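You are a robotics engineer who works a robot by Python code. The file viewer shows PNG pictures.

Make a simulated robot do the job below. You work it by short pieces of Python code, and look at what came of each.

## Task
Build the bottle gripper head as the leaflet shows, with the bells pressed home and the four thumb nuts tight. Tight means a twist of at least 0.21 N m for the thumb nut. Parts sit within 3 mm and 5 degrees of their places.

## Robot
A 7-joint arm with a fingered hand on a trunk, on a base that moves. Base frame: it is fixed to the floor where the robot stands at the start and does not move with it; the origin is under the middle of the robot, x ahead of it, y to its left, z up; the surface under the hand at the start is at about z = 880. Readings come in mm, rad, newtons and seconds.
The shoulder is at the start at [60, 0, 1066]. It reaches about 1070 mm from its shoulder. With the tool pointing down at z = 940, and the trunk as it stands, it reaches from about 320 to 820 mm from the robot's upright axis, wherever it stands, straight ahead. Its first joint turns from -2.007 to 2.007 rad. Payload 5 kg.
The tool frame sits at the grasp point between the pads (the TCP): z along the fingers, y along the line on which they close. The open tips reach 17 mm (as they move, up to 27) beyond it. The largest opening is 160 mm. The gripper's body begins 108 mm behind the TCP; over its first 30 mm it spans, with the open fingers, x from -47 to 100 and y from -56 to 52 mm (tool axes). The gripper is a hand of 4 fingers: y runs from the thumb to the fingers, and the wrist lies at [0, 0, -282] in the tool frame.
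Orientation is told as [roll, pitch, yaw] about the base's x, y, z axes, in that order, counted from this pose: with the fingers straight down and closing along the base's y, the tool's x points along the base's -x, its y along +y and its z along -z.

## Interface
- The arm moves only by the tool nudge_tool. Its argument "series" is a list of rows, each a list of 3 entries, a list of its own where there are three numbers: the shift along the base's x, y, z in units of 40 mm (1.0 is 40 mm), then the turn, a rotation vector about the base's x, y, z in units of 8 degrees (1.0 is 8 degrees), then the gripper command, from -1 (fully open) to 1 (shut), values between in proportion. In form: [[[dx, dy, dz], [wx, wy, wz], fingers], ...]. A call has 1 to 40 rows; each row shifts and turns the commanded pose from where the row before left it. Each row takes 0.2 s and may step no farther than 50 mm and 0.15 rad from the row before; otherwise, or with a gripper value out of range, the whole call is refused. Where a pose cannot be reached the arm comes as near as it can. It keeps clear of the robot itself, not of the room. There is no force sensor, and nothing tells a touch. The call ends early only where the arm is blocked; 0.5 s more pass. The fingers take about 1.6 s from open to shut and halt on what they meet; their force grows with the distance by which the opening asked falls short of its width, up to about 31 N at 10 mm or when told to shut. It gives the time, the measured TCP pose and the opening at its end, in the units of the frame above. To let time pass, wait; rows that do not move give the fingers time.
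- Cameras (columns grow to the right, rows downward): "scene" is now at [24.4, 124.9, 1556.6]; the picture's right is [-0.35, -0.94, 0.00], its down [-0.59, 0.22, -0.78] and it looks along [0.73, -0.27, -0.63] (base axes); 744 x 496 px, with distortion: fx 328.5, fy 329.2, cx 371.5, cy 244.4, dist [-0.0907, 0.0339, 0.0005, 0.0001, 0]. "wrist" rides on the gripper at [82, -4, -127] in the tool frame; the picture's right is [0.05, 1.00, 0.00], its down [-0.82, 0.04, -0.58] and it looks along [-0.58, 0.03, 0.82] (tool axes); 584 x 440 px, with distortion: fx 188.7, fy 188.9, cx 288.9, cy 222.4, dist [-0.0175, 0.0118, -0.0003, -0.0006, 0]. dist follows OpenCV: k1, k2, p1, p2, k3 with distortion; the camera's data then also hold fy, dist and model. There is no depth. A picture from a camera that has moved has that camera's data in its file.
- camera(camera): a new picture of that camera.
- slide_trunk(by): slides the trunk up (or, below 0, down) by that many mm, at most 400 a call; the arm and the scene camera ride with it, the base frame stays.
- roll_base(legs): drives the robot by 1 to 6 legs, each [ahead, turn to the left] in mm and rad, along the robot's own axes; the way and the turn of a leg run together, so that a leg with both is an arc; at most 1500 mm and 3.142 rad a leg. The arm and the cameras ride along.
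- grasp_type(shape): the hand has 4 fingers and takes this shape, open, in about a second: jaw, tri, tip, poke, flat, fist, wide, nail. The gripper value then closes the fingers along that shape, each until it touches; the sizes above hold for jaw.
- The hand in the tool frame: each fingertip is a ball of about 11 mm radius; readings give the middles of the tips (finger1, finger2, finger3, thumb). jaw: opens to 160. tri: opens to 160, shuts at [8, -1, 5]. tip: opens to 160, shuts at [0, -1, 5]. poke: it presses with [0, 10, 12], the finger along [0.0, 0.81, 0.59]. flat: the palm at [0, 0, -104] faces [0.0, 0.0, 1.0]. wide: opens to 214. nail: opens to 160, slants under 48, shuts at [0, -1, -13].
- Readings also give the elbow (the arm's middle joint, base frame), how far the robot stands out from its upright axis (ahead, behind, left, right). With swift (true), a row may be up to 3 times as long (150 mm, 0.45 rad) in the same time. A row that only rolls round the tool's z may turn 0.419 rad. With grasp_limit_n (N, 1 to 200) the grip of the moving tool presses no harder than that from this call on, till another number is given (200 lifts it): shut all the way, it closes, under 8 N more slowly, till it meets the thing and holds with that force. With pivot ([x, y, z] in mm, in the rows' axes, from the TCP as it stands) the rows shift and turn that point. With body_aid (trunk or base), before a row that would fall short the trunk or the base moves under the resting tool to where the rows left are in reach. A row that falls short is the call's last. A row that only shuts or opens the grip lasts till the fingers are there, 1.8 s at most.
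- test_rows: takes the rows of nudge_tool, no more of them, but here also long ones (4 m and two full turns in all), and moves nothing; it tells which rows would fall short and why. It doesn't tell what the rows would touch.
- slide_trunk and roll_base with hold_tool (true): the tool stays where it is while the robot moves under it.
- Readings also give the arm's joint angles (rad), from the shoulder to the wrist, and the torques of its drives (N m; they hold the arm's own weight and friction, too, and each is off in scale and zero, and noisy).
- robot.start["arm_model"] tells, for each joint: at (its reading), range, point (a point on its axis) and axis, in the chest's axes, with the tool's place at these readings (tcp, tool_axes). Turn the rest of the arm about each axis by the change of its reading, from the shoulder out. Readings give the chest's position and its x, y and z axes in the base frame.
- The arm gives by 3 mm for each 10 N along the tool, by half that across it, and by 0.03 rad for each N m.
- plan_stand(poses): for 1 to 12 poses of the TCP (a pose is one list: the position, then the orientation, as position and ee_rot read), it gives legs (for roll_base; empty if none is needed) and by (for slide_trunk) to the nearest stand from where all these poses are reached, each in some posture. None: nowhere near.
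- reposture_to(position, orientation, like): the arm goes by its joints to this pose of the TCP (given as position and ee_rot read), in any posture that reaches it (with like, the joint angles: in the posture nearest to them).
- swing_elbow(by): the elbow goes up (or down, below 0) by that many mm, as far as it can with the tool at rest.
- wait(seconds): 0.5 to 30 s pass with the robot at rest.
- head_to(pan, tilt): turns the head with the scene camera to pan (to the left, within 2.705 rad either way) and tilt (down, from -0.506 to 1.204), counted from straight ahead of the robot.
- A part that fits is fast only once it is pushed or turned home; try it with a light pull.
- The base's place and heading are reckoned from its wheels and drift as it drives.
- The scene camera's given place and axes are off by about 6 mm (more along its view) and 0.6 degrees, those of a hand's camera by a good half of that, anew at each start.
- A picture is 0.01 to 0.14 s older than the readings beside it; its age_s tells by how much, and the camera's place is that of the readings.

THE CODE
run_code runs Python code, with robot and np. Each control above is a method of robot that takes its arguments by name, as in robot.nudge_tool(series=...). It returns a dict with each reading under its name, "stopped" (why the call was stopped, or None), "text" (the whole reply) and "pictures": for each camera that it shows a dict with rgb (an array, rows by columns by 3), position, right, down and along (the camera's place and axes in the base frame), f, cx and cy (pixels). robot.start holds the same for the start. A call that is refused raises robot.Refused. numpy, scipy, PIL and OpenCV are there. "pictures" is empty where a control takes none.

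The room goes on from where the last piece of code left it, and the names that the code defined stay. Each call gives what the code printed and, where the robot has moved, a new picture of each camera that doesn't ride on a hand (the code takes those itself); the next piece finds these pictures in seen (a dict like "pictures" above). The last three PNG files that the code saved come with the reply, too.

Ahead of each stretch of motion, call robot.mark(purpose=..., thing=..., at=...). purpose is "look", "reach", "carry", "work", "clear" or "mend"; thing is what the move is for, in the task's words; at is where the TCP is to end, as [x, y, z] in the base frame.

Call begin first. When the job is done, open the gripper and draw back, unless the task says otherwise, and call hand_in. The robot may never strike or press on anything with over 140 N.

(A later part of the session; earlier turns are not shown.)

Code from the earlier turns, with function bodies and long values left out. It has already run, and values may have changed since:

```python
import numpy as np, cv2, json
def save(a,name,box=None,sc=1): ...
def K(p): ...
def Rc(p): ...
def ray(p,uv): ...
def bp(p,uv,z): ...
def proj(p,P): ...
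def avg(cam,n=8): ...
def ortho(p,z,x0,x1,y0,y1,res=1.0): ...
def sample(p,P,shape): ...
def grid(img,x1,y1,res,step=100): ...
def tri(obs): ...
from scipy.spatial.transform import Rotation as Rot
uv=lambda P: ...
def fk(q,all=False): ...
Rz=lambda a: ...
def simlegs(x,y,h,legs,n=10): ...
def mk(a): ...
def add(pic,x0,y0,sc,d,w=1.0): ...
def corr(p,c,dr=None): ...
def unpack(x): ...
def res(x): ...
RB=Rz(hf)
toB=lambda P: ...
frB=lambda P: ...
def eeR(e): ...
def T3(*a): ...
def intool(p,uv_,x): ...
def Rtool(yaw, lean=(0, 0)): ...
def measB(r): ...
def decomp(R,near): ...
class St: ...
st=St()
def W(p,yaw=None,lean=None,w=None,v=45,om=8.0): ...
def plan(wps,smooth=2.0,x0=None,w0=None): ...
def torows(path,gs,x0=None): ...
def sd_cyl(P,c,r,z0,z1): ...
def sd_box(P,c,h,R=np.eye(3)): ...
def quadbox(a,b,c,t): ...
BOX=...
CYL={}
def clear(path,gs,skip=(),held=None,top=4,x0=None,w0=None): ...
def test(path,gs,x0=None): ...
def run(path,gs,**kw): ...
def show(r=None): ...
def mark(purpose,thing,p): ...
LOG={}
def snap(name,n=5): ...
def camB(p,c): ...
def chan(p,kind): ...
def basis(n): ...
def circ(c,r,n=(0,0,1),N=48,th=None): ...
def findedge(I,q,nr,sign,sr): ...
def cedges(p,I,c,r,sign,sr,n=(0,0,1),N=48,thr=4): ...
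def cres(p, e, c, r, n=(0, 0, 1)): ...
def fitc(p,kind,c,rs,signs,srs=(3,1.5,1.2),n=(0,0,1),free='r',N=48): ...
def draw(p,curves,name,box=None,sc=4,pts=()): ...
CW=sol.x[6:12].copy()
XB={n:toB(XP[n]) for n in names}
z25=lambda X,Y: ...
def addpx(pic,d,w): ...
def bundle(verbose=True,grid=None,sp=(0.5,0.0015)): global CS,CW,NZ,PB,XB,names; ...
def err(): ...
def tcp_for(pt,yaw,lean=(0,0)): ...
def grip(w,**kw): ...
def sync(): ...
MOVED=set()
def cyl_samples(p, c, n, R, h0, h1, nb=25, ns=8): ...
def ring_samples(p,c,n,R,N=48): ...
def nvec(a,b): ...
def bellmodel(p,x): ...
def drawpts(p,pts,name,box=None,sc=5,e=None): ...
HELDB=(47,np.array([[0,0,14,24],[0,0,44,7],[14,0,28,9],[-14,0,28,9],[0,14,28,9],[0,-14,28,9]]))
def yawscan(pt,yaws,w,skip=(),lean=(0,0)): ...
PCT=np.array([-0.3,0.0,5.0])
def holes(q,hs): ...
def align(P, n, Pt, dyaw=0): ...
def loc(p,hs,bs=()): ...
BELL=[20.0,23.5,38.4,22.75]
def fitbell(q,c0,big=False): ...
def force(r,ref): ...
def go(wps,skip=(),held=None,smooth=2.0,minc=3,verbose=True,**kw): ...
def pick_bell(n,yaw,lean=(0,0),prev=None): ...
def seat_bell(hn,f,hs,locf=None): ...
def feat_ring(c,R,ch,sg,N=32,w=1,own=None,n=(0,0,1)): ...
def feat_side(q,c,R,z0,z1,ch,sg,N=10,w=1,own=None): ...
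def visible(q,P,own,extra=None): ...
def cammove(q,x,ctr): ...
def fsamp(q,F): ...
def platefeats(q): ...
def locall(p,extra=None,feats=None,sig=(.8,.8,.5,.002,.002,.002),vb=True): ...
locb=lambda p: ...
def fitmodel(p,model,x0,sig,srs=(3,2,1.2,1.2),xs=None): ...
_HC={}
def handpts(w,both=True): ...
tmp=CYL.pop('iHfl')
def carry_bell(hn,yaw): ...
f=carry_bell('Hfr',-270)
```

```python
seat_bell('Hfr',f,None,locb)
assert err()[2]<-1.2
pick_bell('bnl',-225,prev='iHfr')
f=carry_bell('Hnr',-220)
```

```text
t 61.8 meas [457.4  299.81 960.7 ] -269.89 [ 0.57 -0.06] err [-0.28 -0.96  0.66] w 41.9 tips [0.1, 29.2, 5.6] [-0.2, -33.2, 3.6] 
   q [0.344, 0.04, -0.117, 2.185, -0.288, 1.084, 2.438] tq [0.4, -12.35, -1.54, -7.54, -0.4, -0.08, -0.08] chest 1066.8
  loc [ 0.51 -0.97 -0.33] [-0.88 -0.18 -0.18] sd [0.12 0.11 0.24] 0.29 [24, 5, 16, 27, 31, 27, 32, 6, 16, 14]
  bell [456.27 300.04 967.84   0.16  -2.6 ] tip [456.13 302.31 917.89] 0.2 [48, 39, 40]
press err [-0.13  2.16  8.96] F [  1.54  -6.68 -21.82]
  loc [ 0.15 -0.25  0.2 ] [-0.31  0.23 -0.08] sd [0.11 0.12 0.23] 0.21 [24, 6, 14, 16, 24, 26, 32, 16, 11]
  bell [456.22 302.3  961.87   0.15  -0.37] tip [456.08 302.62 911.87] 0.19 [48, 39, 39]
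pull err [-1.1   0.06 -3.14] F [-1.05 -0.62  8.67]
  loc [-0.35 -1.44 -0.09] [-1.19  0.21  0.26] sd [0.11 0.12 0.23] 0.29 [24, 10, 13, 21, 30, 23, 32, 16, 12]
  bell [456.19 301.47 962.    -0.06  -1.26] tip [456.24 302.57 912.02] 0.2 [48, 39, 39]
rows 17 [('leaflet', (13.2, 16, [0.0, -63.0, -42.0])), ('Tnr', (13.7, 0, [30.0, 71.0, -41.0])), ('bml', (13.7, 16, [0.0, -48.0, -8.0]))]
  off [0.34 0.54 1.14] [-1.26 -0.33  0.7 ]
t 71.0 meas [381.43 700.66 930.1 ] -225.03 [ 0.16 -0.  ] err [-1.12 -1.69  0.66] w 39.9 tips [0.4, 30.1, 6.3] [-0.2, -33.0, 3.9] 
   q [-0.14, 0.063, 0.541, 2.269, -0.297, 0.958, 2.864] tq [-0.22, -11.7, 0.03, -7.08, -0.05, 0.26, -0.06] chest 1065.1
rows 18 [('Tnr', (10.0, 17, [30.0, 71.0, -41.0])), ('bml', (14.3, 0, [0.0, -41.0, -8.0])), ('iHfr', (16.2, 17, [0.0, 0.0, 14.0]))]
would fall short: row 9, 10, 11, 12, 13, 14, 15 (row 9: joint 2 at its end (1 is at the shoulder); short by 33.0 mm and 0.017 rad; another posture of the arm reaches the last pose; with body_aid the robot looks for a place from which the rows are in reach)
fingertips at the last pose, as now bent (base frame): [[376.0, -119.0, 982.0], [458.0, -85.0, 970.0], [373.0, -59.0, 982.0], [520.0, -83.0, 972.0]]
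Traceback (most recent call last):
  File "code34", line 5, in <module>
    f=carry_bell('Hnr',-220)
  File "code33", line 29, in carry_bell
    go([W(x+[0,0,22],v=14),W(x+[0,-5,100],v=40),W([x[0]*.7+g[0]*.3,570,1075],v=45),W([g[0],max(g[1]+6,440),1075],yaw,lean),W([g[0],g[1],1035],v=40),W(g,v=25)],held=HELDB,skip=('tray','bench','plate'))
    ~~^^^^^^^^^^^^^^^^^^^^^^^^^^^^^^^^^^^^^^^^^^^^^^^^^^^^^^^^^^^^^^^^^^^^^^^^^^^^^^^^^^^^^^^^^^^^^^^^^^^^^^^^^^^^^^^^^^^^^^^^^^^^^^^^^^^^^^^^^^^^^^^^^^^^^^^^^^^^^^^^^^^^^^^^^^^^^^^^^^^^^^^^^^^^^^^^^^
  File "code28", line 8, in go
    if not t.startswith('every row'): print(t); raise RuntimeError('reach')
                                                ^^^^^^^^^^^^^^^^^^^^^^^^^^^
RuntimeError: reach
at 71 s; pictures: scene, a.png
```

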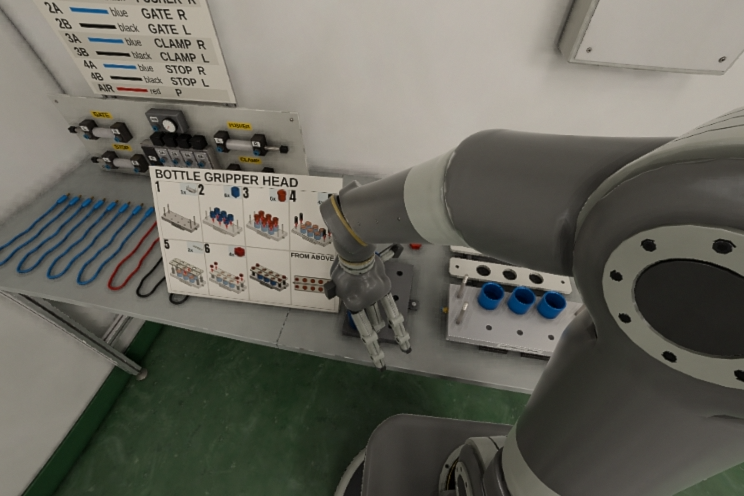

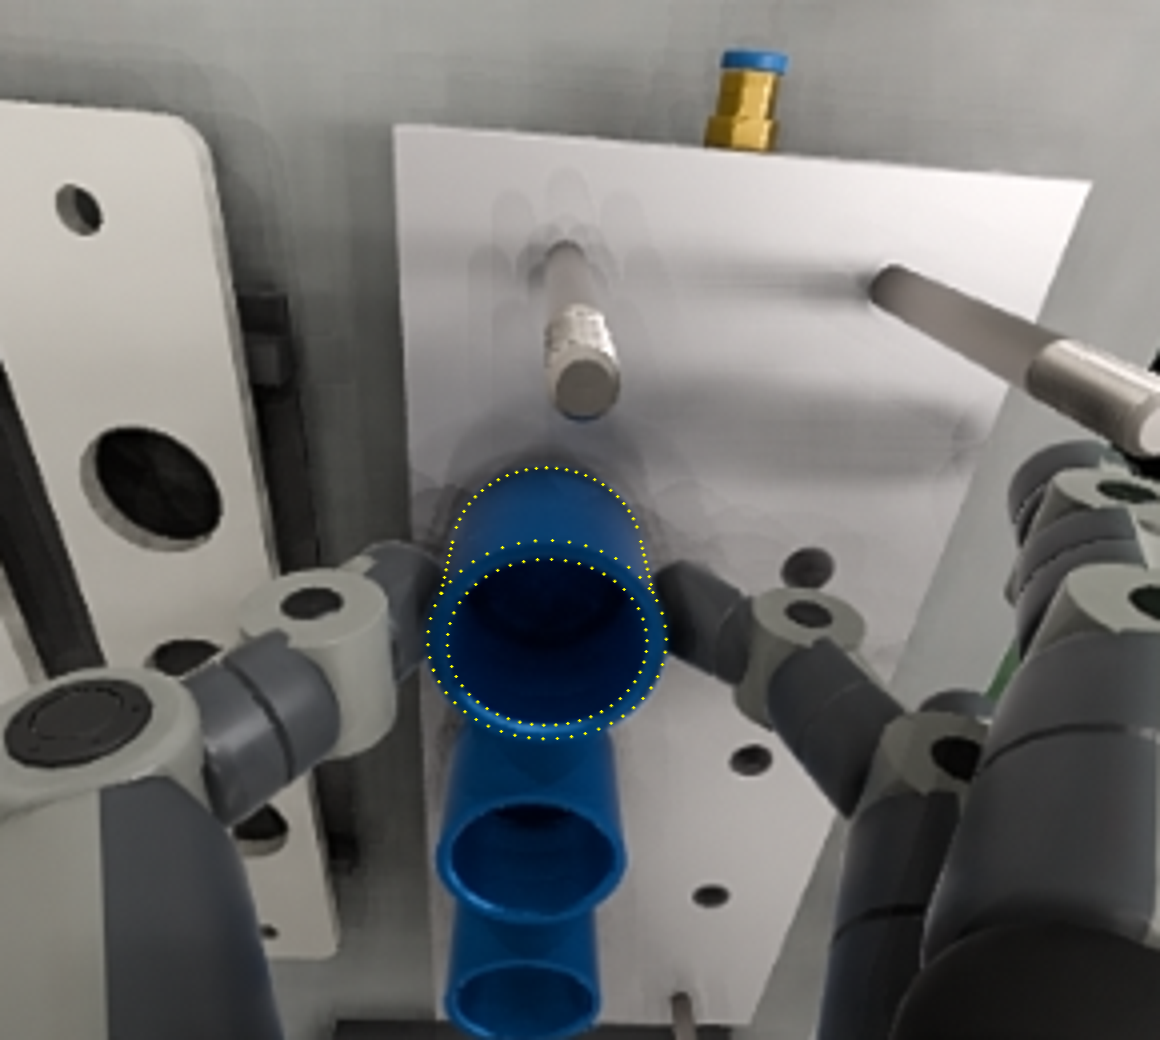

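```python
def carry_bell(hn,yaw):
    x=st.x[:3].copy(); lean=st.x[4:].copy(); dy=yaw-st.x[3]; lean=(Rz(np.radians(dy))@np.r_[lean,0])[:2]
    h=XB[hn]; g=tcp_for(h+[0,0,38.4-12+22],yaw,lean); mark("carry","bell",g-[0,0,22])
    go([W(x+[0,0,22],v=14),W(x+[0,-12,85],v=40),W([440,575,1072],v=45),W([440,max(g[1]+10,445),1072],yaw,lean),W([g[0]+3,g[1]+2,1025],v=40),W(g,v=22)],held=HELDB,skip=('tray','bench','plate'))
    p=snap(hn+'h',4); q=locb(p); f=fitbell(q,measB(st.r)[0]+[0,0,7],True); drawpts(q,np.vstack([q['pts'],f['pts']]),'a.png',None,2.5); show(); return f
f=carry_bell('Hnr',-220)
```

```text
rows 18 [('Tnr', (10.0, 17, [30.0, 71.0, -41.0])), ('bml', (14.3, 0, [0.0, -41.0, -8.0])), ('iHfr', (16.2, 17, [0.0, 0.0, 14.0]))]
  loc [-0.94  0.34 -0.02] [-1.24  0.1   0.49] sd [0.1  0.12 0.29] 0.45 [18, 21, 18, 29, 30, 31, 16, 12, 7]
  bell [391.34 302.21 982.7   -1.34  -0.88] tip [392.51 302.98 932.72] 0.2 [43, 38, 40]
t 75.1 meas [393.28 301.35 973.8 ] -219.81 [-0.18 -0.22] err [ 0.87 -1.9  -2.5 ] w 39.3 tips [0.4, 30.1, 6.3] [-0.2, -33.0, 3.9] 
   q [0.309, -0.136, -0.208, 2.33, -0.332, 1.107, 1.522] tq [-0.57, -9.65, -0.01, -8.59, -0.22, 0.05, -0.09] chest 1065.1
at 75 s; pictures: scene, a.png
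```

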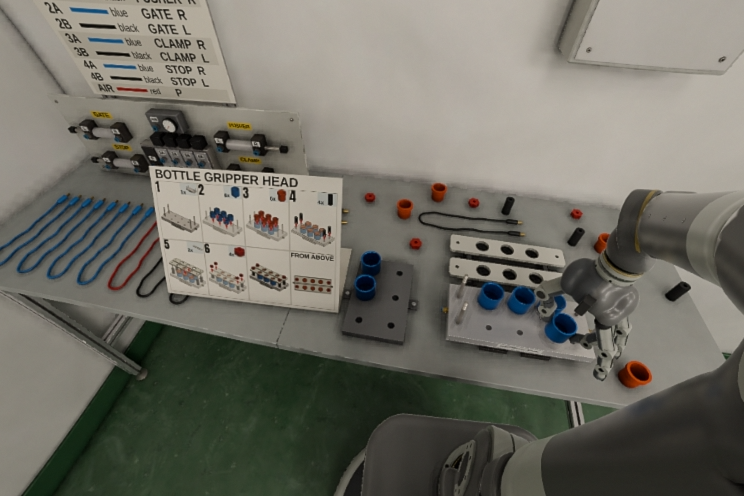

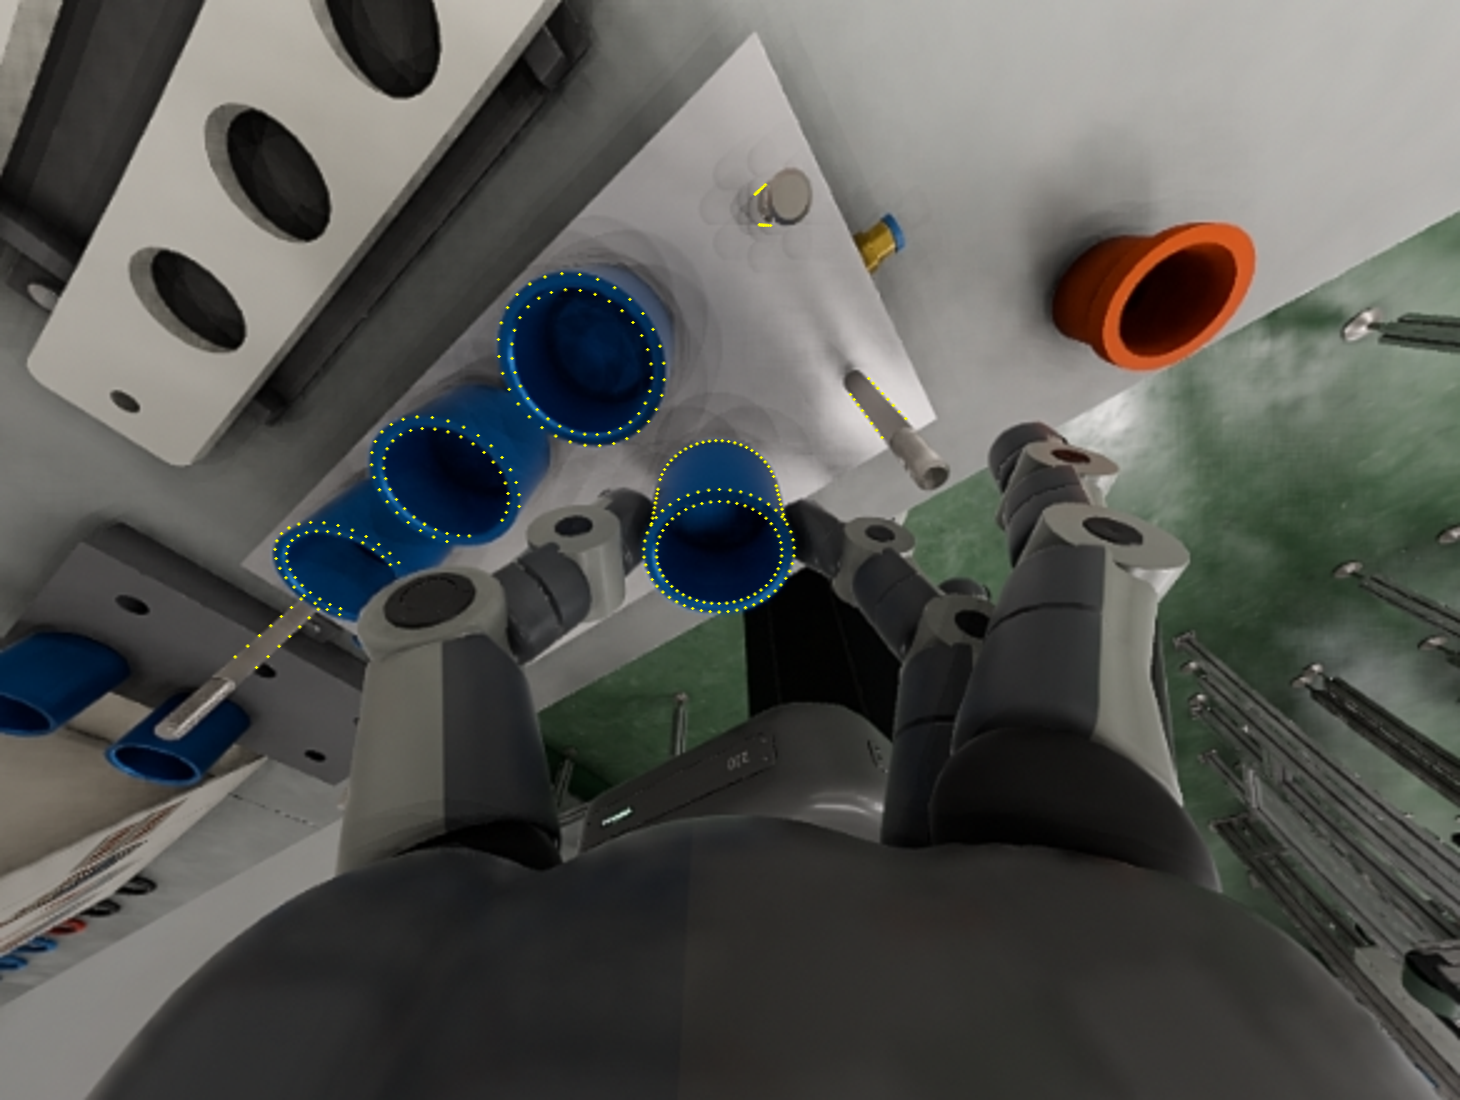

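```python
seat_bell('Hnr',f,None,locb)
assert err()[2]<-1.2
def pick_bell(n,yaw,lean=(0,0),prev=None):
    x=st.x[:3].copy(); mark("clear","bell",x+[0,0,70]); grip(64)
    c=XB[n]; g=tcp_for(c-[0,0,12],yaw,lean); up=-Rtool(yaw,lean)[:,2]
    mark("reach","bell",g)
    go([W(x+[0,0,30],v=25),W([x[0]+8,x[1]+10,1036],v=40),W([430,450,1042]),W([g[0],590,1042],yaw,lean),W(g+up*65,yaw,lean,v=40),W(g+up*22,v=28),W(g,v=12)],skip=(n,prev))
    p=snap(n+'o',3); q=camB(p,CW); f=fitmodel(q,bellmodel,np.r_[c,0,0,BELL],[3,3,.7,.01,.01,.3,.2,.5,.3])
    pm,Rm=measB(st.r); d=f['x'][:3]-[0,0,12]-(pm+Rm@PCT); print('  off',d,f['x'][:3]-c)
    if np.hypot(*d[:2])>1.5: go([W(st.x[:3]+[d[0],d[1],0],v=5)],smooth=0,skip=(n,),verbose=False)
    grip(0); show(); MOVED.add(n); del CYL[n]
pick_bell('bml',-226,(0,-7),prev='iHnr')
f=carry_bell('Hnm',-225)
```

```text
t 76.2 meas [392.88 305.65 961.1 ] -219.7 [1.04 0.63] err [-0.22  1.26  0.54] w 39.3 tips [0.4, 30.1, 6.3] [-0.2, -33.0, 3.9] 
   q [0.305, -0.108, -0.194, 2.344, -0.339, 1.07, 1.562] tq [0.57, -8.56, -0.88, -6.51, -0.3, 0.3, -0.06] chest 1065.1
  loc [-0.85 -0.08  0.25] [-0.93 -0.07  1.83] sd [0.1  0.12 0.27] 0.53 [18, 20, 16, 25, 29, 27, 16, 12, 7]
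  bell [390.58 304.84 968.58  -1.64   1.1 ] tip [392.01 303.88 918.61] 0.21 [48, 38, 39]
press err [ 0.93 -0.74 10.04] F [  5.27  -1.75 -24.82]
  loc [-1.03 -0.07  0.17] [-0.83  0.09  1.09] sd [0.09 0.11 0.27] 0.57 [19, 22, 15, 21, 28, 26, 16, 12, 11]
  bell [392.15 303.57 962.13  -0.2    0.01] tip [392.33 303.56 912.13] 0.2 [43, 38, 40]
pull err [ 0.2  -0.21 -3.06] F [-1.69  0.89  9.83]
  loc [ 0.06  0.51 -0.15] [-1.55  0.06  1.87] sd [0.09 0.11 0.26] 0.51 [18, 21, 16, 22, 28, 30, 16, 12, 13]
  bell [391.19 303.87 962.91  -1.02   0.39] tip [392.08 303.54 912.92] 0.2 [44, 38, 40]
rows 17 [('Tnr', (1.6, 0, [30.0, 64.0, -53.0])), ('iHfm', (6.1, 0, [0.0, -48.0, -8.0])), ('Tnl', (9.6, 9, [30.0, 94.0, 5.0]))]
Traceback (most recent call last):
  File "code36", line 13, in <module>
    pick_bell('bml',-226,(0,-7),prev='iHnr')
    ~~~~~~~~~^^^^^^^^^^^^^^^^^^^^^^^^^^^^^^^
  File "code36", line 8, in pick_bell
    go([W(x+[0,0,30],v=25),W([x[0]+8,x[1]+10,1036],v=40),W([430,450,1042]),W([g[0],590,1042],yaw,lean),W(g+up*65,yaw,lean,v=40),W(g+up*22,v=28),W(g,v=12)],skip=(n,prev))
    ~~^^^^^^^^^^^^^^^^^^^^^^^^^^^^^^^^^^^^^^^^^^^^^^^^^^^^^^^^^^^^^^^^^^^^^^^^^^^^^^^^^^^^^^^^^^^^^^^^^^^^^^^^^^^^^^^^^^^^^^^^^^^^^^^^^^^^^^^^^^^^^^^^^^^^^^^^^^^^^^^^^^^
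  File "code28", line 5, in go
    if c[0][1][0]<minc: raise RuntimeError('too close')
                        ^^^^^^^^^^^^^^^^^^^^^^^^^^^^^^^
RuntimeError: too close
at 80 s; pictures: scene, a.png
```

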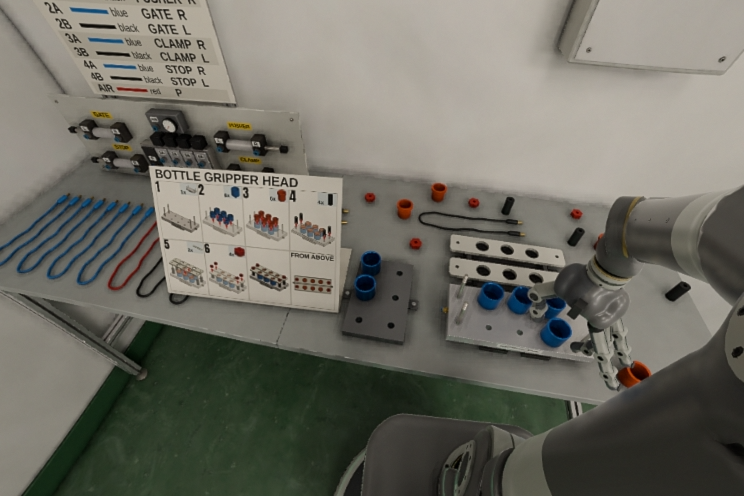

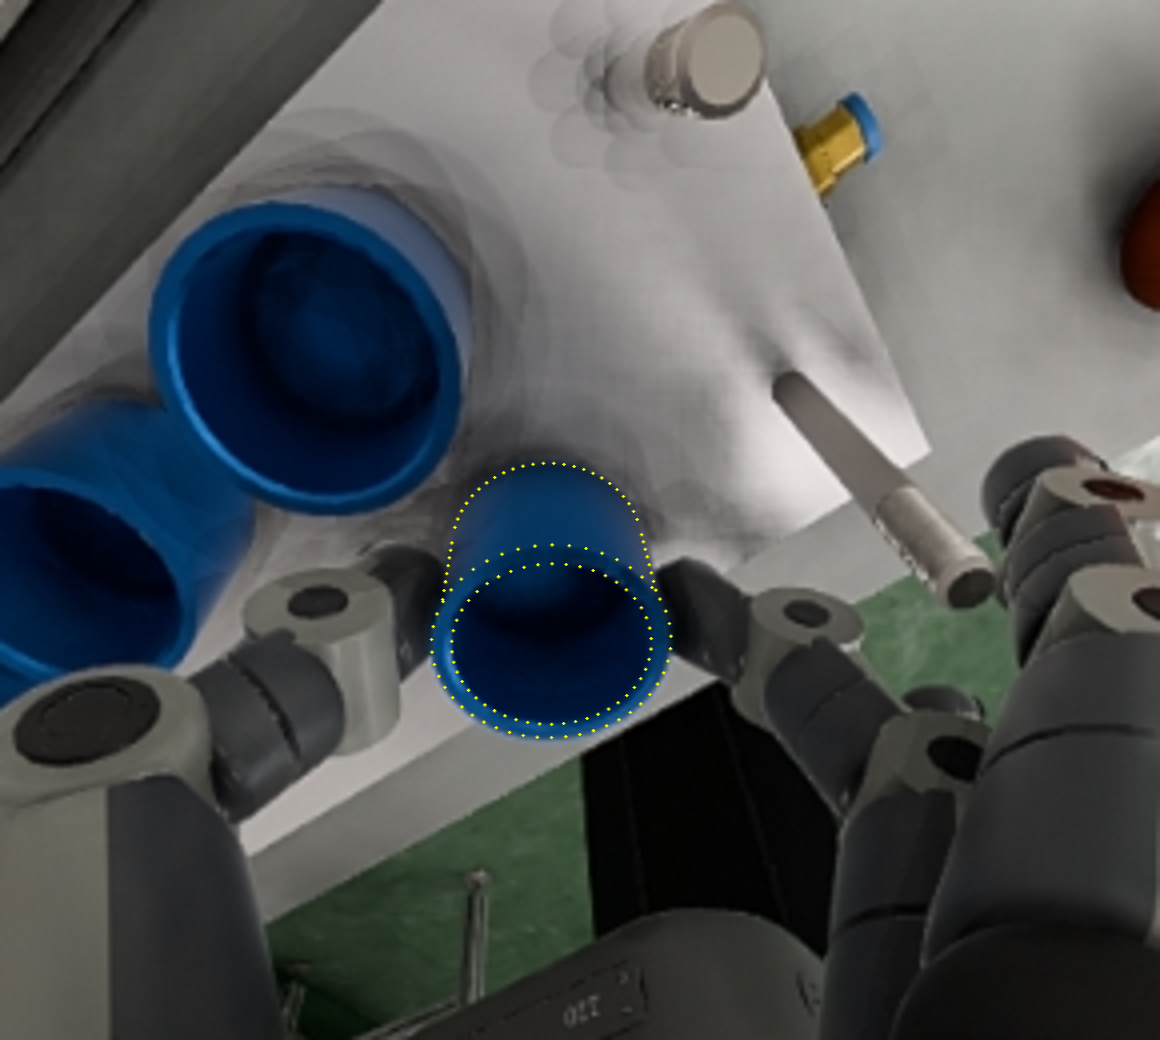

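```python
def clear(path,gs,skip=(),held=None,top=4,x0=None,w0=None,both=None):
    best={}; xs=np.vstack([st.x if x0 is None else x0,path]); ws=[st.w if w0 is None else w0]+list(gs); wc=ws[0]
    both=(held is not None) if both is None else both
    for i in range(len(path)):
        for t in (0.34,0.67,1.0):
            wc+=np.clip(ws[i+1]-wc,-6.5,6.5)
            x=xs[i]*(1-t)+xs[i+1]*t; H=handpts(max(wc,held[0]) if held else wc,both)
            if held: H=np.vstack([H,held[1]])
            P=H[:,:3]@Rtool(x[3],x[4:]).T+x[:3]
            for k,v in list(BOX.items())+list(CYL.items()):
                if k in skip: continue
                d=((sd_box(P,*v) if k in BOX else sd_cyl(P,*v))-H[:,3]); j=d.argmin()
                if k not in best or d[j]<best[k][0]: best[k]=(round(float(d[j]),1),i,H[j,:3].round().tolist())
    return sorted(best.items(),key=lambda a:a[1][0])[:top]
def yawscan(pt,yaws,w,skip=(),lean=(0,0),toollean=False):
    out=[]
    for y in yaws:
        l=(Rz(np.radians(y))@np.r_[lean,0])[:2] if toollean else lean
        x=np.r_[tcp_for(pt,y,l),y,l]; c=clear([x],[w],skip=skip,x0=x,w0=w,top=1,both=True)[0]; out.append(f"{y}:{c[1][0]:.0f}{c[0]}")
    return ' '.join(out)
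def pick_bell(n,yaw,lean=(0,0),prev=None):
    x=st.x[:3].copy(); mark("clear","bell",x+[0,0,70])
    if st.w==0: grip(62)
    c=XB[n]; g=tcp_for(c-[0,0,12],yaw,lean); up=-Rtool(yaw,lean)[:,2]
    mark("reach","bell",g)
    go([W(x+[0,0,30],v=25),W([x[0]+8,x[1]+10,1040],v=40),W([430,450,1050]),W([g[0],600,1050],yaw,lean),W(g+up*65,yaw,lean,v=40),W(g+up*22,v=28),W(g,v=12)],skip=(n,prev))
    p=snap(n+'o',3); q=camB(p,CW); f=fitmodel(q,bellmodel,np.r_[c,0,0,BELL],[3,3,.7,.01,.01,.3,.2,.5,.3])
    pm,Rm=measB(st.r); d=f['x'][:3]-[0,0,12]-(pm+Rm@PCT); print('  off',d,f['x'][:3]-c)
    if np.hypot(*d[:2])>1.8: go([W(st.x[:3]+[d[0]*.7,d[1]*.7,0],v=5)],smooth=0,skip=(n,),verbose=False)
    grip(0); show(); MOVED.add(n); del CYL[n]
print(yawscan(XB['Hnm']+[0,0,24],range(-235,-210,5),62,lean=(0,-7)))
pick_bell('bml',-226,(0,-7),prev='iHnr')
f=carry_bell('Hnm',-225)
```

```text
-235:1iHfm -230:5iHfm -225:3iHnr -220:-0iHnr -215:-4iHnr
rows 18 [('iHfm', (6.1, 0, [0.0, -48.0, -8.0])), ('leaflet', (11.5, 14, [0.0, -67.0, -51.0])), ('bfl', (12.0, 17, [0.0, -48.0, -8.0]))]
  off [0.43 1.06 2.14] [-0.49  0.55  0.37]
t 85.5 meas [451.31 699.93 927.2 ] -225.75 [ 0.17 -6.89] err [-0.91 -0.36 -2.17] w 39.9 tips [0.1, 29.0, 5.5] [-1.2, -33.5, 2.9] 
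   q [-0.103, 0.152, 0.414, 2.171, -0.176, 0.895, 2.655] tq [-0.22, -14.33, 0.35, -7.67, 0.02, 0.09, -0.02] chest 1066.4
rows 16 [('leaflet', (11.4, 2, [0.0, -64.0, -51.0])), ('iHnr', (12.3, 15, [0.0, 34.0, 6.0])), ('bfl', (13.1, 0, [0.0, -41.0, -8.0]))]
  loc [ 0.22  0.46 -0.22] [-0.2  -0.31  4.34] sd [0.1  0.09 0.24] 0.5 [20, 29, 17, 24, 25, 32, 32, 31, 16, 10]
  bell [393.09 366.63 985.39  -1.15  -2.03] tip [394.1  368.41 935.43] 0.2 [48, 38, 40]
t 89.1 meas [393.98 365.15 976.3 ] -225.14 [ 0.2  -7.25] err [ 0.43 -1.42 -0.01] w 39.6 tips [0.1, 29.0, 5.5] [-1.2, -33.5, 2.9] 
   q [0.279, -0.164, -0.157, 2.358, -0.213, 1.171, 1.597] tq [-0.49, -8.99, 0.06, -7.98, -0.03, 0.2, 0.03] chest 1066.4
at 89 s; pictures: scene, a.png
```

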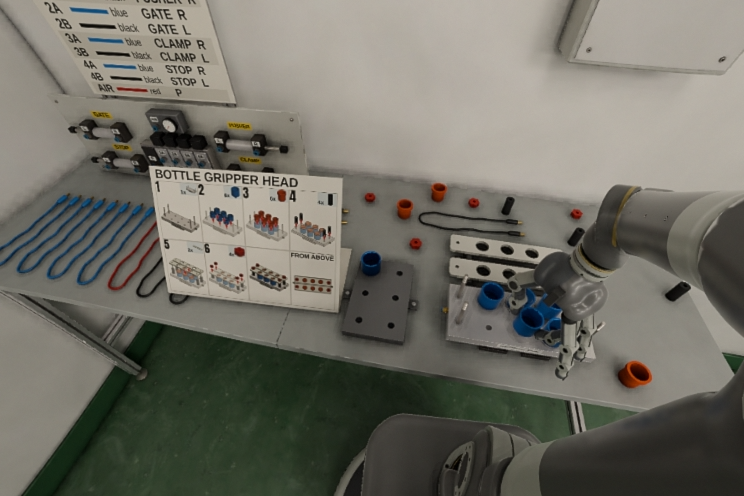

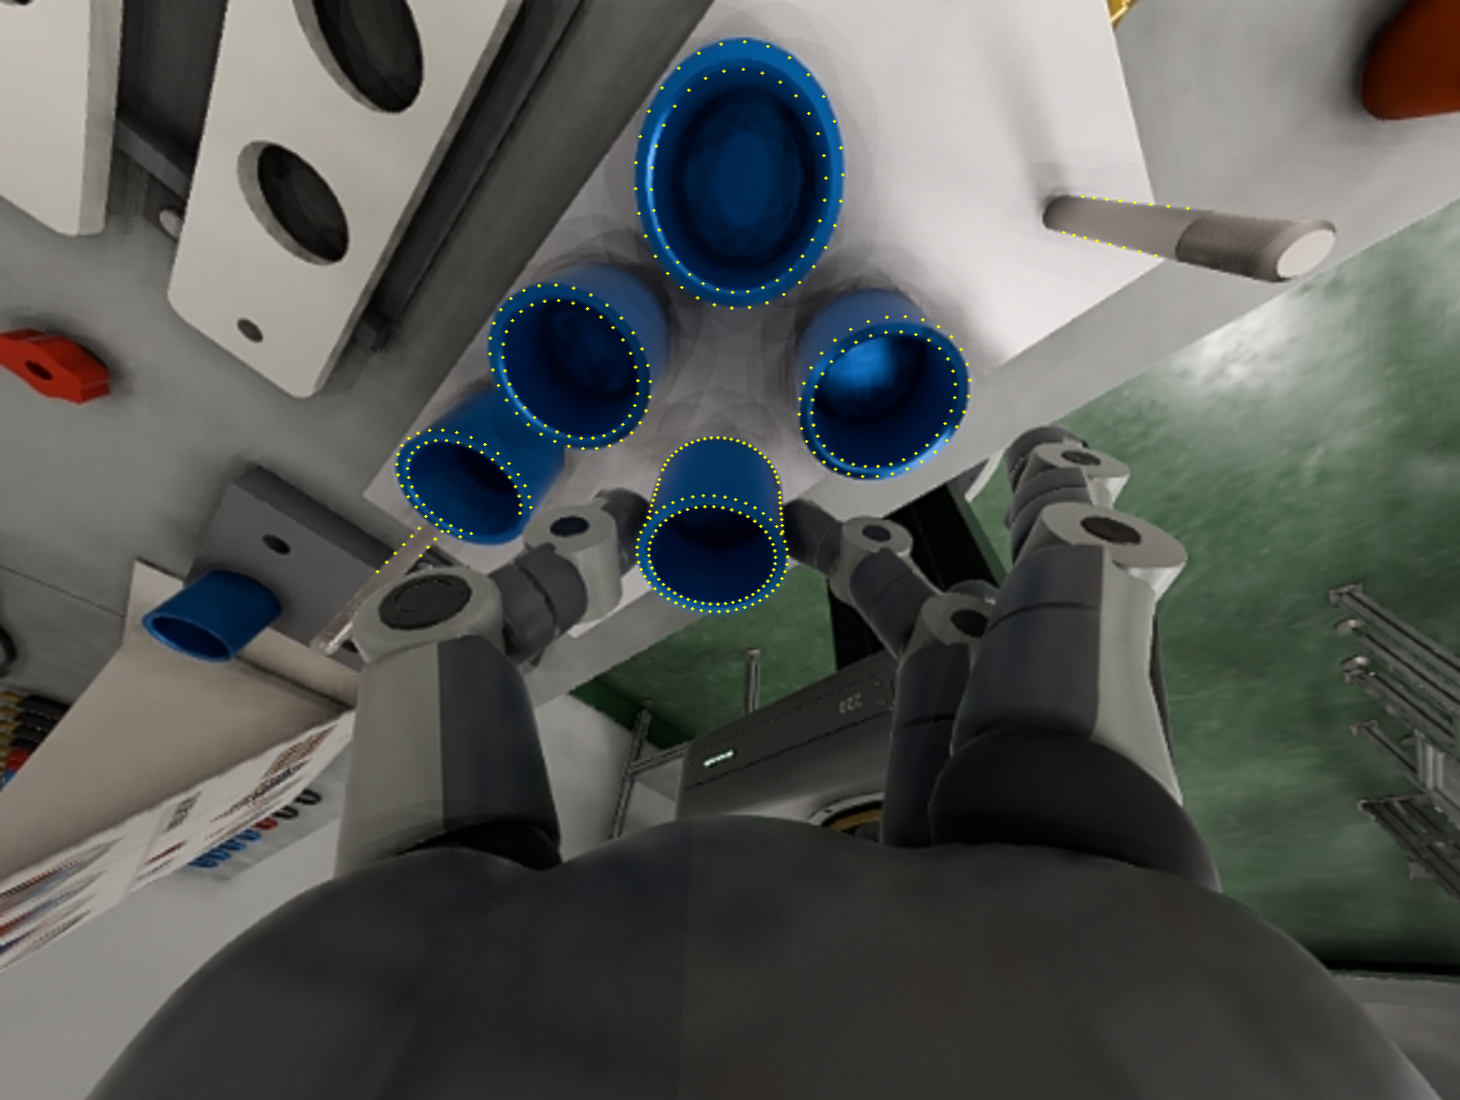

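```python
def seat_bell(hn,f,dyaw=0):
    h=XB[hn]; g,y,l=align(f['tip'],f['ax'],[h[0],h[1],929],dyaw); z0=g[2]-(929+50-962)
    pa,ga=plan([W(g,y,l,v=6),W([g[0],g[1],z0+5],v=6)],smooth=1); run(pa,ga); show(); ref=st.r
    e=err()[2]
    p=snap(hn+'i',3); q=locb(p); f=fitbell(q,measB(st.r)[0]+[0,0,7])
    if e>2.4 or f['c'][2]>970 or np.hypot(*f['x'][3:5])>3.5: drawpts(q,f['pts'],'a.png',(150,60,440,320),4); raise RuntimeError('not in')
    mark("work","bell",[g[0],g[1],z0])
    pa,ga=plan([W([g[0],g[1],z0-13],v=5)],smooth=1); run(pa,ga); print('press err',err(),'F',force(st.r,ref))
    p=snap(hn+'q',3); q=locb(p); f=fitbell(q,measB(st.r)[0]+[0,0,10])
    pa,ga=plan([W([g[0],g[1],z0+2],v=8)],smooth=1); run(pa,ga); print('pull err',err(),'F',force(st.r,ref))
    p=snap(hn+'r',3); q=locb(p); f=fitbell(q,measB(st.r)[0]+[0,0,7]); drawpts(q,f['pts'],'b.png',(150,60,440,320),4)
    CYL['i'+hn]=[XB[hn][:2].copy(),23.5,922,961.5]
seat_bell('Hnm',f,-2)
assert err()[2]<-1.0
mark("clear","bell",st.x[:3]+[0,0,70]); grip(60)
print(yawscan(XB['Hnl']+[0,0,24],range(-235,-210,5),60,lean=(0,-9)))
pick_bell('bfl',-232,(0,-9),prev='iHnm')
f=carry_bell('Hnl',-228)
```

```text
t 90.3 meas [393.02 367.66 959.9 ] -227.1 [ 0.74 -5.34] err [-0.56  0.67  1.97] w 39.9 tips [0.1, 29.0, 5.5] [-1.2, -33.5, 2.9] 
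   q [0.278, -0.14, -0.133, 2.384, -0.218, 1.101, 1.691] tq [0.54, -8.07, -0.8, -6.32, -0.9, 0.12, 0.02] chest 1066.4
  loc [-0.41  0.25 -0.32] [-0.  -0.1  4.4] sd [0.1  0.08 0.21] 0.42 [21, 27, 9, 16, 23, 31, 32, 32, 16]
  bell [392.6  368.06 967.84  -0.83  -0.13] tip [393.32 368.18 917.85] 0.2 [48, 38, 40]
press err [ 0.03 -0.01  9.17] F [  4.22  -3.02 -21.97]
  loc [-0.57  0.28 -0.14] [-0.04 -0.26  4.38] sd [0.1  0.08 0.21] 0.43 [16, 26, 8, 15, 21, 30, 31, 32, 16]
  bell [393.33 368.01 961.71  -0.34   0.03] tip [393.63 367.98 911.72] 0.21 [48, 38, 40]
pull err [-0.64 -0.89 -1.73] F [ 1.41 -0.56  6.36]
  loc [-0.49 -0.4  -0.33] [ 0.07 -0.05  4.67] sd [0.1  0.07 0.2 ] 0.45 [20, 25, 10, 14, 22, 30, 31, 32, 16]
  bell [393.34 367.53 962.27  -0.27  -0.34] tip [393.57 367.83 912.27] 0.21 [48, 38, 40]
-235:0iHfl -230:4iHfl -225:1iHnm -220:-2iHnm -215:-5iHnm
rows 17 [('iHfm', (8.2, 0, [0.0, -47.0, -8.0])), ('iHfl', (9.5, 0, [0.0, -47.0, -8.0])), ('iHnr', (9.7, 0, [0.0, 50.0, -7.0]))]
  off [0.14 3.12 1.96] [-0.04  1.58  0.35]
t 99.8 meas [521.32 699.64 927.9 ] -231.9 [-0.08 -8.96] err [-0.66 -1.33 -1.22] w 41.3 tips [-0.1, 29.1, 6.1] [-0.9, -32.4, 2.7] 
   q [-0.127, 0.278, 0.3, 2.002, -0.166, 0.939, 2.642] tq [-0.16, -17.21, 1.35, -8.24, 0.18, 0.07, -0.02] chest 1067.2
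rows 16 [('iHnm', (13.7, 15, [0.0, 39.0, -0.0])), ('iHfl', (14.4, 15, [0.0, -36.0, 4.0])), ('leaflet', (20.1, 1, [-25.0, -30.0, -128.0]))]
  loc [-0.69 -0.26 -0.87] [0.7  0.63 1.57] sd [0.1  0.11 0.21] 0.55 [30, 29, 21, 27, 26, 32, 32, 25, 1, 14]
  bell [391.88 430.21 984.81  -1.57  -1.62] tip [393.24 431.62 934.85] 0.2 [48, 44, 39]
t 103.4 meas [392.37 429.98 973.5 ] -227.94 [ 0.71 -8.87] err [-2.47 -0.37 -2.76] w 41.3 tips [-0.1, 29.1, 6.1] [-0.9, -32.4, 2.7] 
   q [0.173, -0.199, -0.098, 2.4, -0.161, 1.162, 1.787] tq [0.16, -8.33, 0.12, -7.73, 0.12, 0.22, 0.0] chest 1067.2
at 103 s; pictures: scene, b.png, a.png
```

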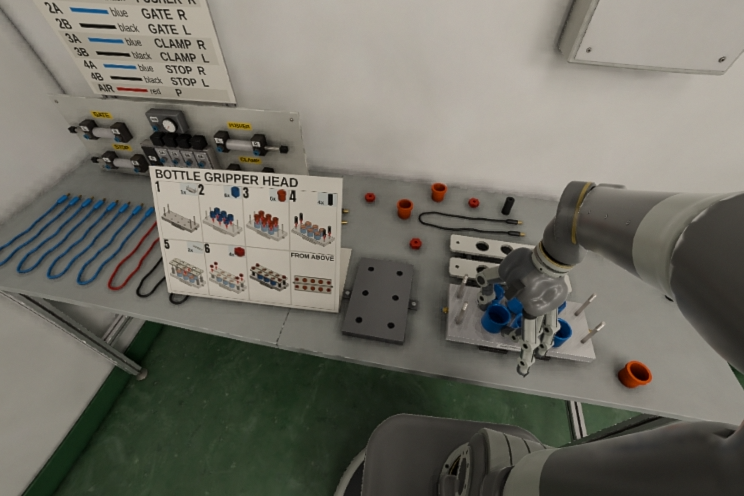

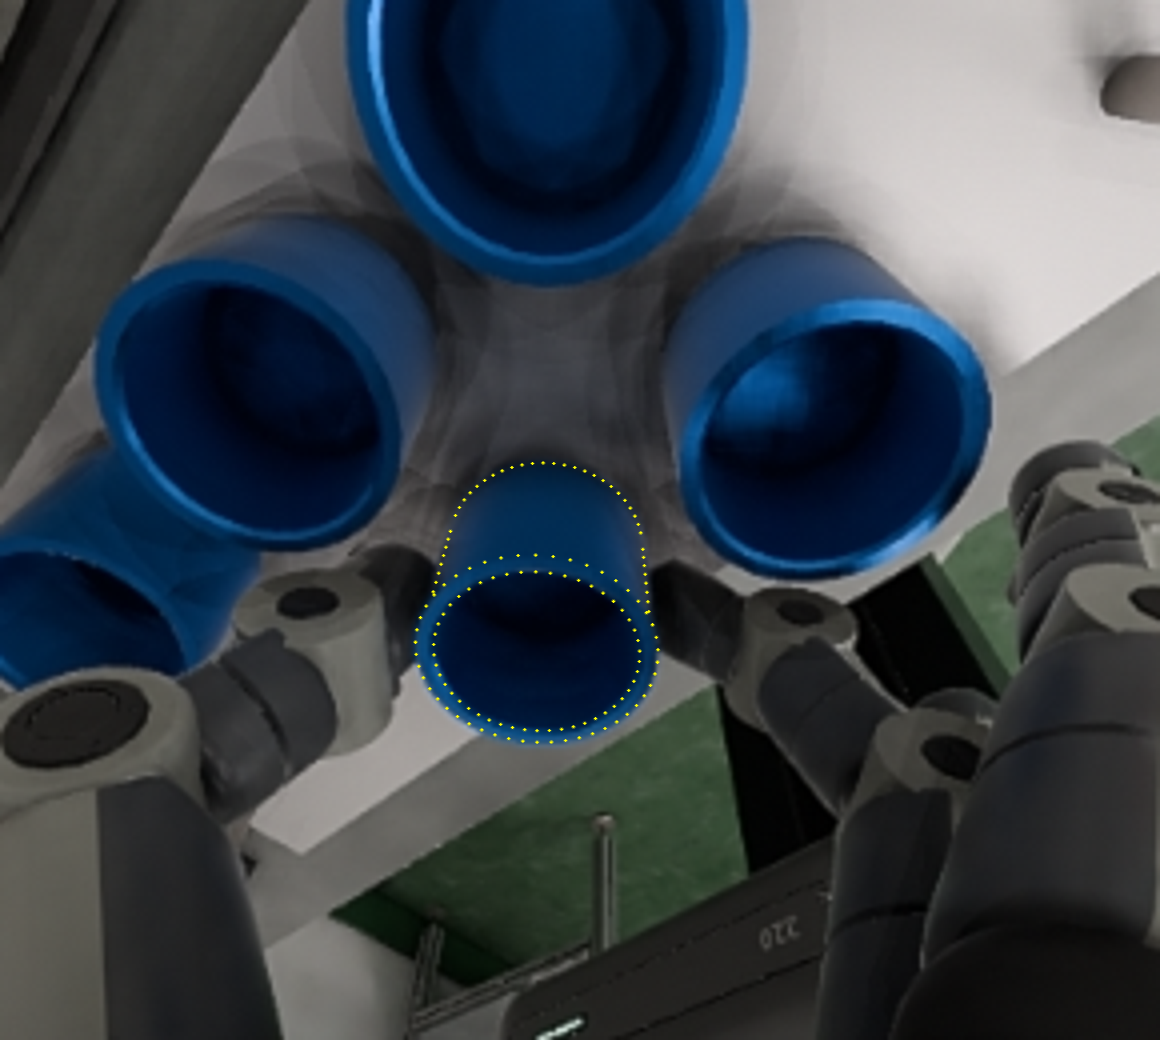

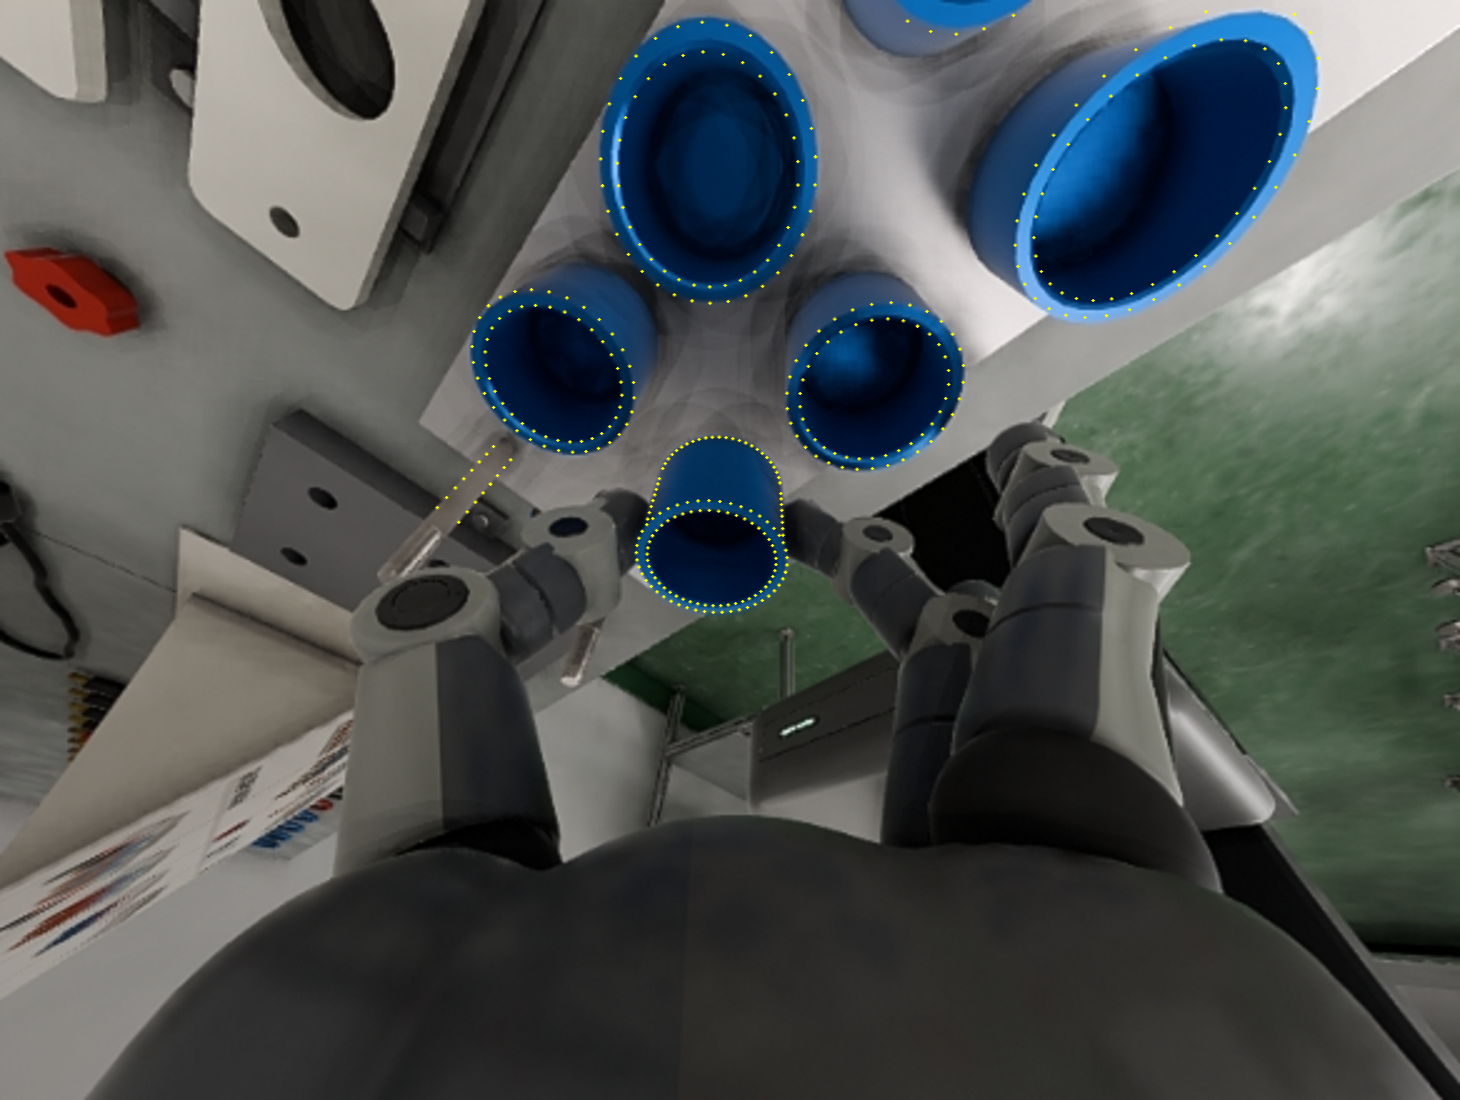

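```python
L_=[];R_=[]
for k,p in LOG.items():
    pm,Rm=measB(p['r']); L_.append(Rm.T@(toB(p['position'])-pm)); R_.append(Rot.from_matrix(Rm.T@(RB.T@Rc(p).T)).as_quat())
L_=np.array(L_); print(L_.mean(0),L_.std(0),np.abs(L_-np.median(L_,0)).max(0))
CAMT=np.median(L_,0); CAMR=Rot.from_quat(R_).mean().as_matrix()
_p={'position':CAMT,'right':CAMR[:,0],'down':CAMR[:,1],'along':CAMR[:,2]}; _q=corr(_p,CW); CT=_q['position']; CRm=Rc(_q).T
def toolpose(q):
    Rm=Rc(q).T@CRm.T; return q['position']-Rm@CT,Rm
for k,p in LOG.items():
    if k[-1] in 'hio' : print(k,toolpose(camB(p,CW))[0]-p['x'][:3],measB(p['r'])[0]-p['x'][:3],p['age_s'])
```

```text
[  81.85   -3.81 -127.14] [0.83 0.77 0.96] [1.83 1.63 2.42]
B1o [-0.46 -0.67 -0.22] [-1.17  0.17 -0.04] 0.048
B1h [-0.58  0.04 -1.04] [-1.14 -0.01 -0.55] 0.023
B1i [-0.72 -0.13 -0.36] [-0.2  -0.38  0.29] 0.021
bmro [ 0.18  0.72 -1.28] [ 0.4   0.4  -1.17] 0.028
Hflh [ 1.09 -0.03 -0.96] [ 0.62  0.99 -1.29] 0.032
Hfli [ 0.48 -1.17  0.89] [1.37 0.59 1.14] 0.033
bfro [ 1.33 -0.76 -0.67] [0.73 0.22 1.86] 0.038
Hfrh [-1.27  2.29  0.42] [-1.29  1.07 -0.66] 0.043
Hfri [-1.35 -0.46  1.48] [-0.28 -0.96  0.66] 0.044
bnlo [-2.17 -2.27  0.83] [-1.58 -0.86 -0.44] 0.05
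Hnrh [ 1.33 -0.51 -1.93] [ 0.87 -1.9  -2.5 ] 0.022
Hnri [-0.03  0.9  -0.72] [-0.22  1.26  0.54] 0.039
bmlo [-1.23 -0.69 -0.82] [-0.91 -0.5  -1.77] 0.046
Hnmh [-0.33 -0.56 -0.09] [ 0.43 -1.42 -0.01] 0.05
Hnmi [-0.32  0.23  0.73] [-0.56  0.67  1.97] 0.018
bflo [ 0.32 -0.88 -1.67] [-0.18 -1.53 -1.62] 0.024
Hnlh [-1.83 -0.17 -0.79] [-2.47 -0.37 -2.76] 0.045
at 103 s; pictures: none, as the robot has not moved
```

```python
q=locb(LOG['Hnlh']); et=toolpose(q)[0]-st.x[:3]; print(et)
f['tip']=f['tip']-0.5*np.r_[et[:2],et[2]]
seat_bell('Hnl',f,0)
```

```text
loc [-0.69 -0.26 -0.87] [0.7  0.63 1.57] sd [0.1  0.11 0.21] 0.55 [30, 29, 21, 27, 26, 32, 32, 25, 1, 14]
[-2.51 -0.43 -1.65]
t 104.7 meas [396.07 431.2  957.7 ] -228.11 [ 2.16 -7.53] err [0.04 0.19 0.11] w 41.3 tips [-0.1, 29.1, 6.1] [-0.9, -32.4, 2.7] 
   q [0.168, -0.15, -0.073, 2.403, -0.169, 1.119, 1.841] tq [0.63, -7.63, -1.14, -6.08, -0.53, 0.08, -0.04] chest 1067.3
  loc [-0.93  0.3  -0.09] [0.04 0.   2.86] sd [0.08 0.09 0.19] 0.54 [29, 27, 21, 21, 24, 32, 32, 28, 1, 9, 11]
  bell [395.04 431.41 968.07   0.09  -0.4 ] tip [394.96 431.76 918.07] 0.21 [48, 45, 40]
press err [-0.98 -0.78 10.61] F [  4.23  -2.62 -22.07]
  loc [-0.95 -0.44 -0.45] [0.7  0.23 2.54] sd [0.08 0.08 0.18] 0.45 [26, 23, 19, 19, 19, 31, 29, 31, 10, 8]
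  bell [394.56 432.19 961.71  -0.31   0.14] tip [394.83 432.07 911.71] 0.19 [48, 46, 40]
pull err [-2.06 -0.47 -2.49] F [3.29 1.09 6.  ]
  loc [-0.46  0.63 -0.03] [0.17 0.12 2.89] sd [0.08 0.08 0.19] 0.49 [27, 29, 21, 22, 20, 32, 32, 24, 9, 6]
  bell [394.58 431.38 962.46  -0.24  -0.47] tip [394.79 431.79 912.46] 0.18 [48, 46, 39]
at 107 s; pictures: scene, b.png
```

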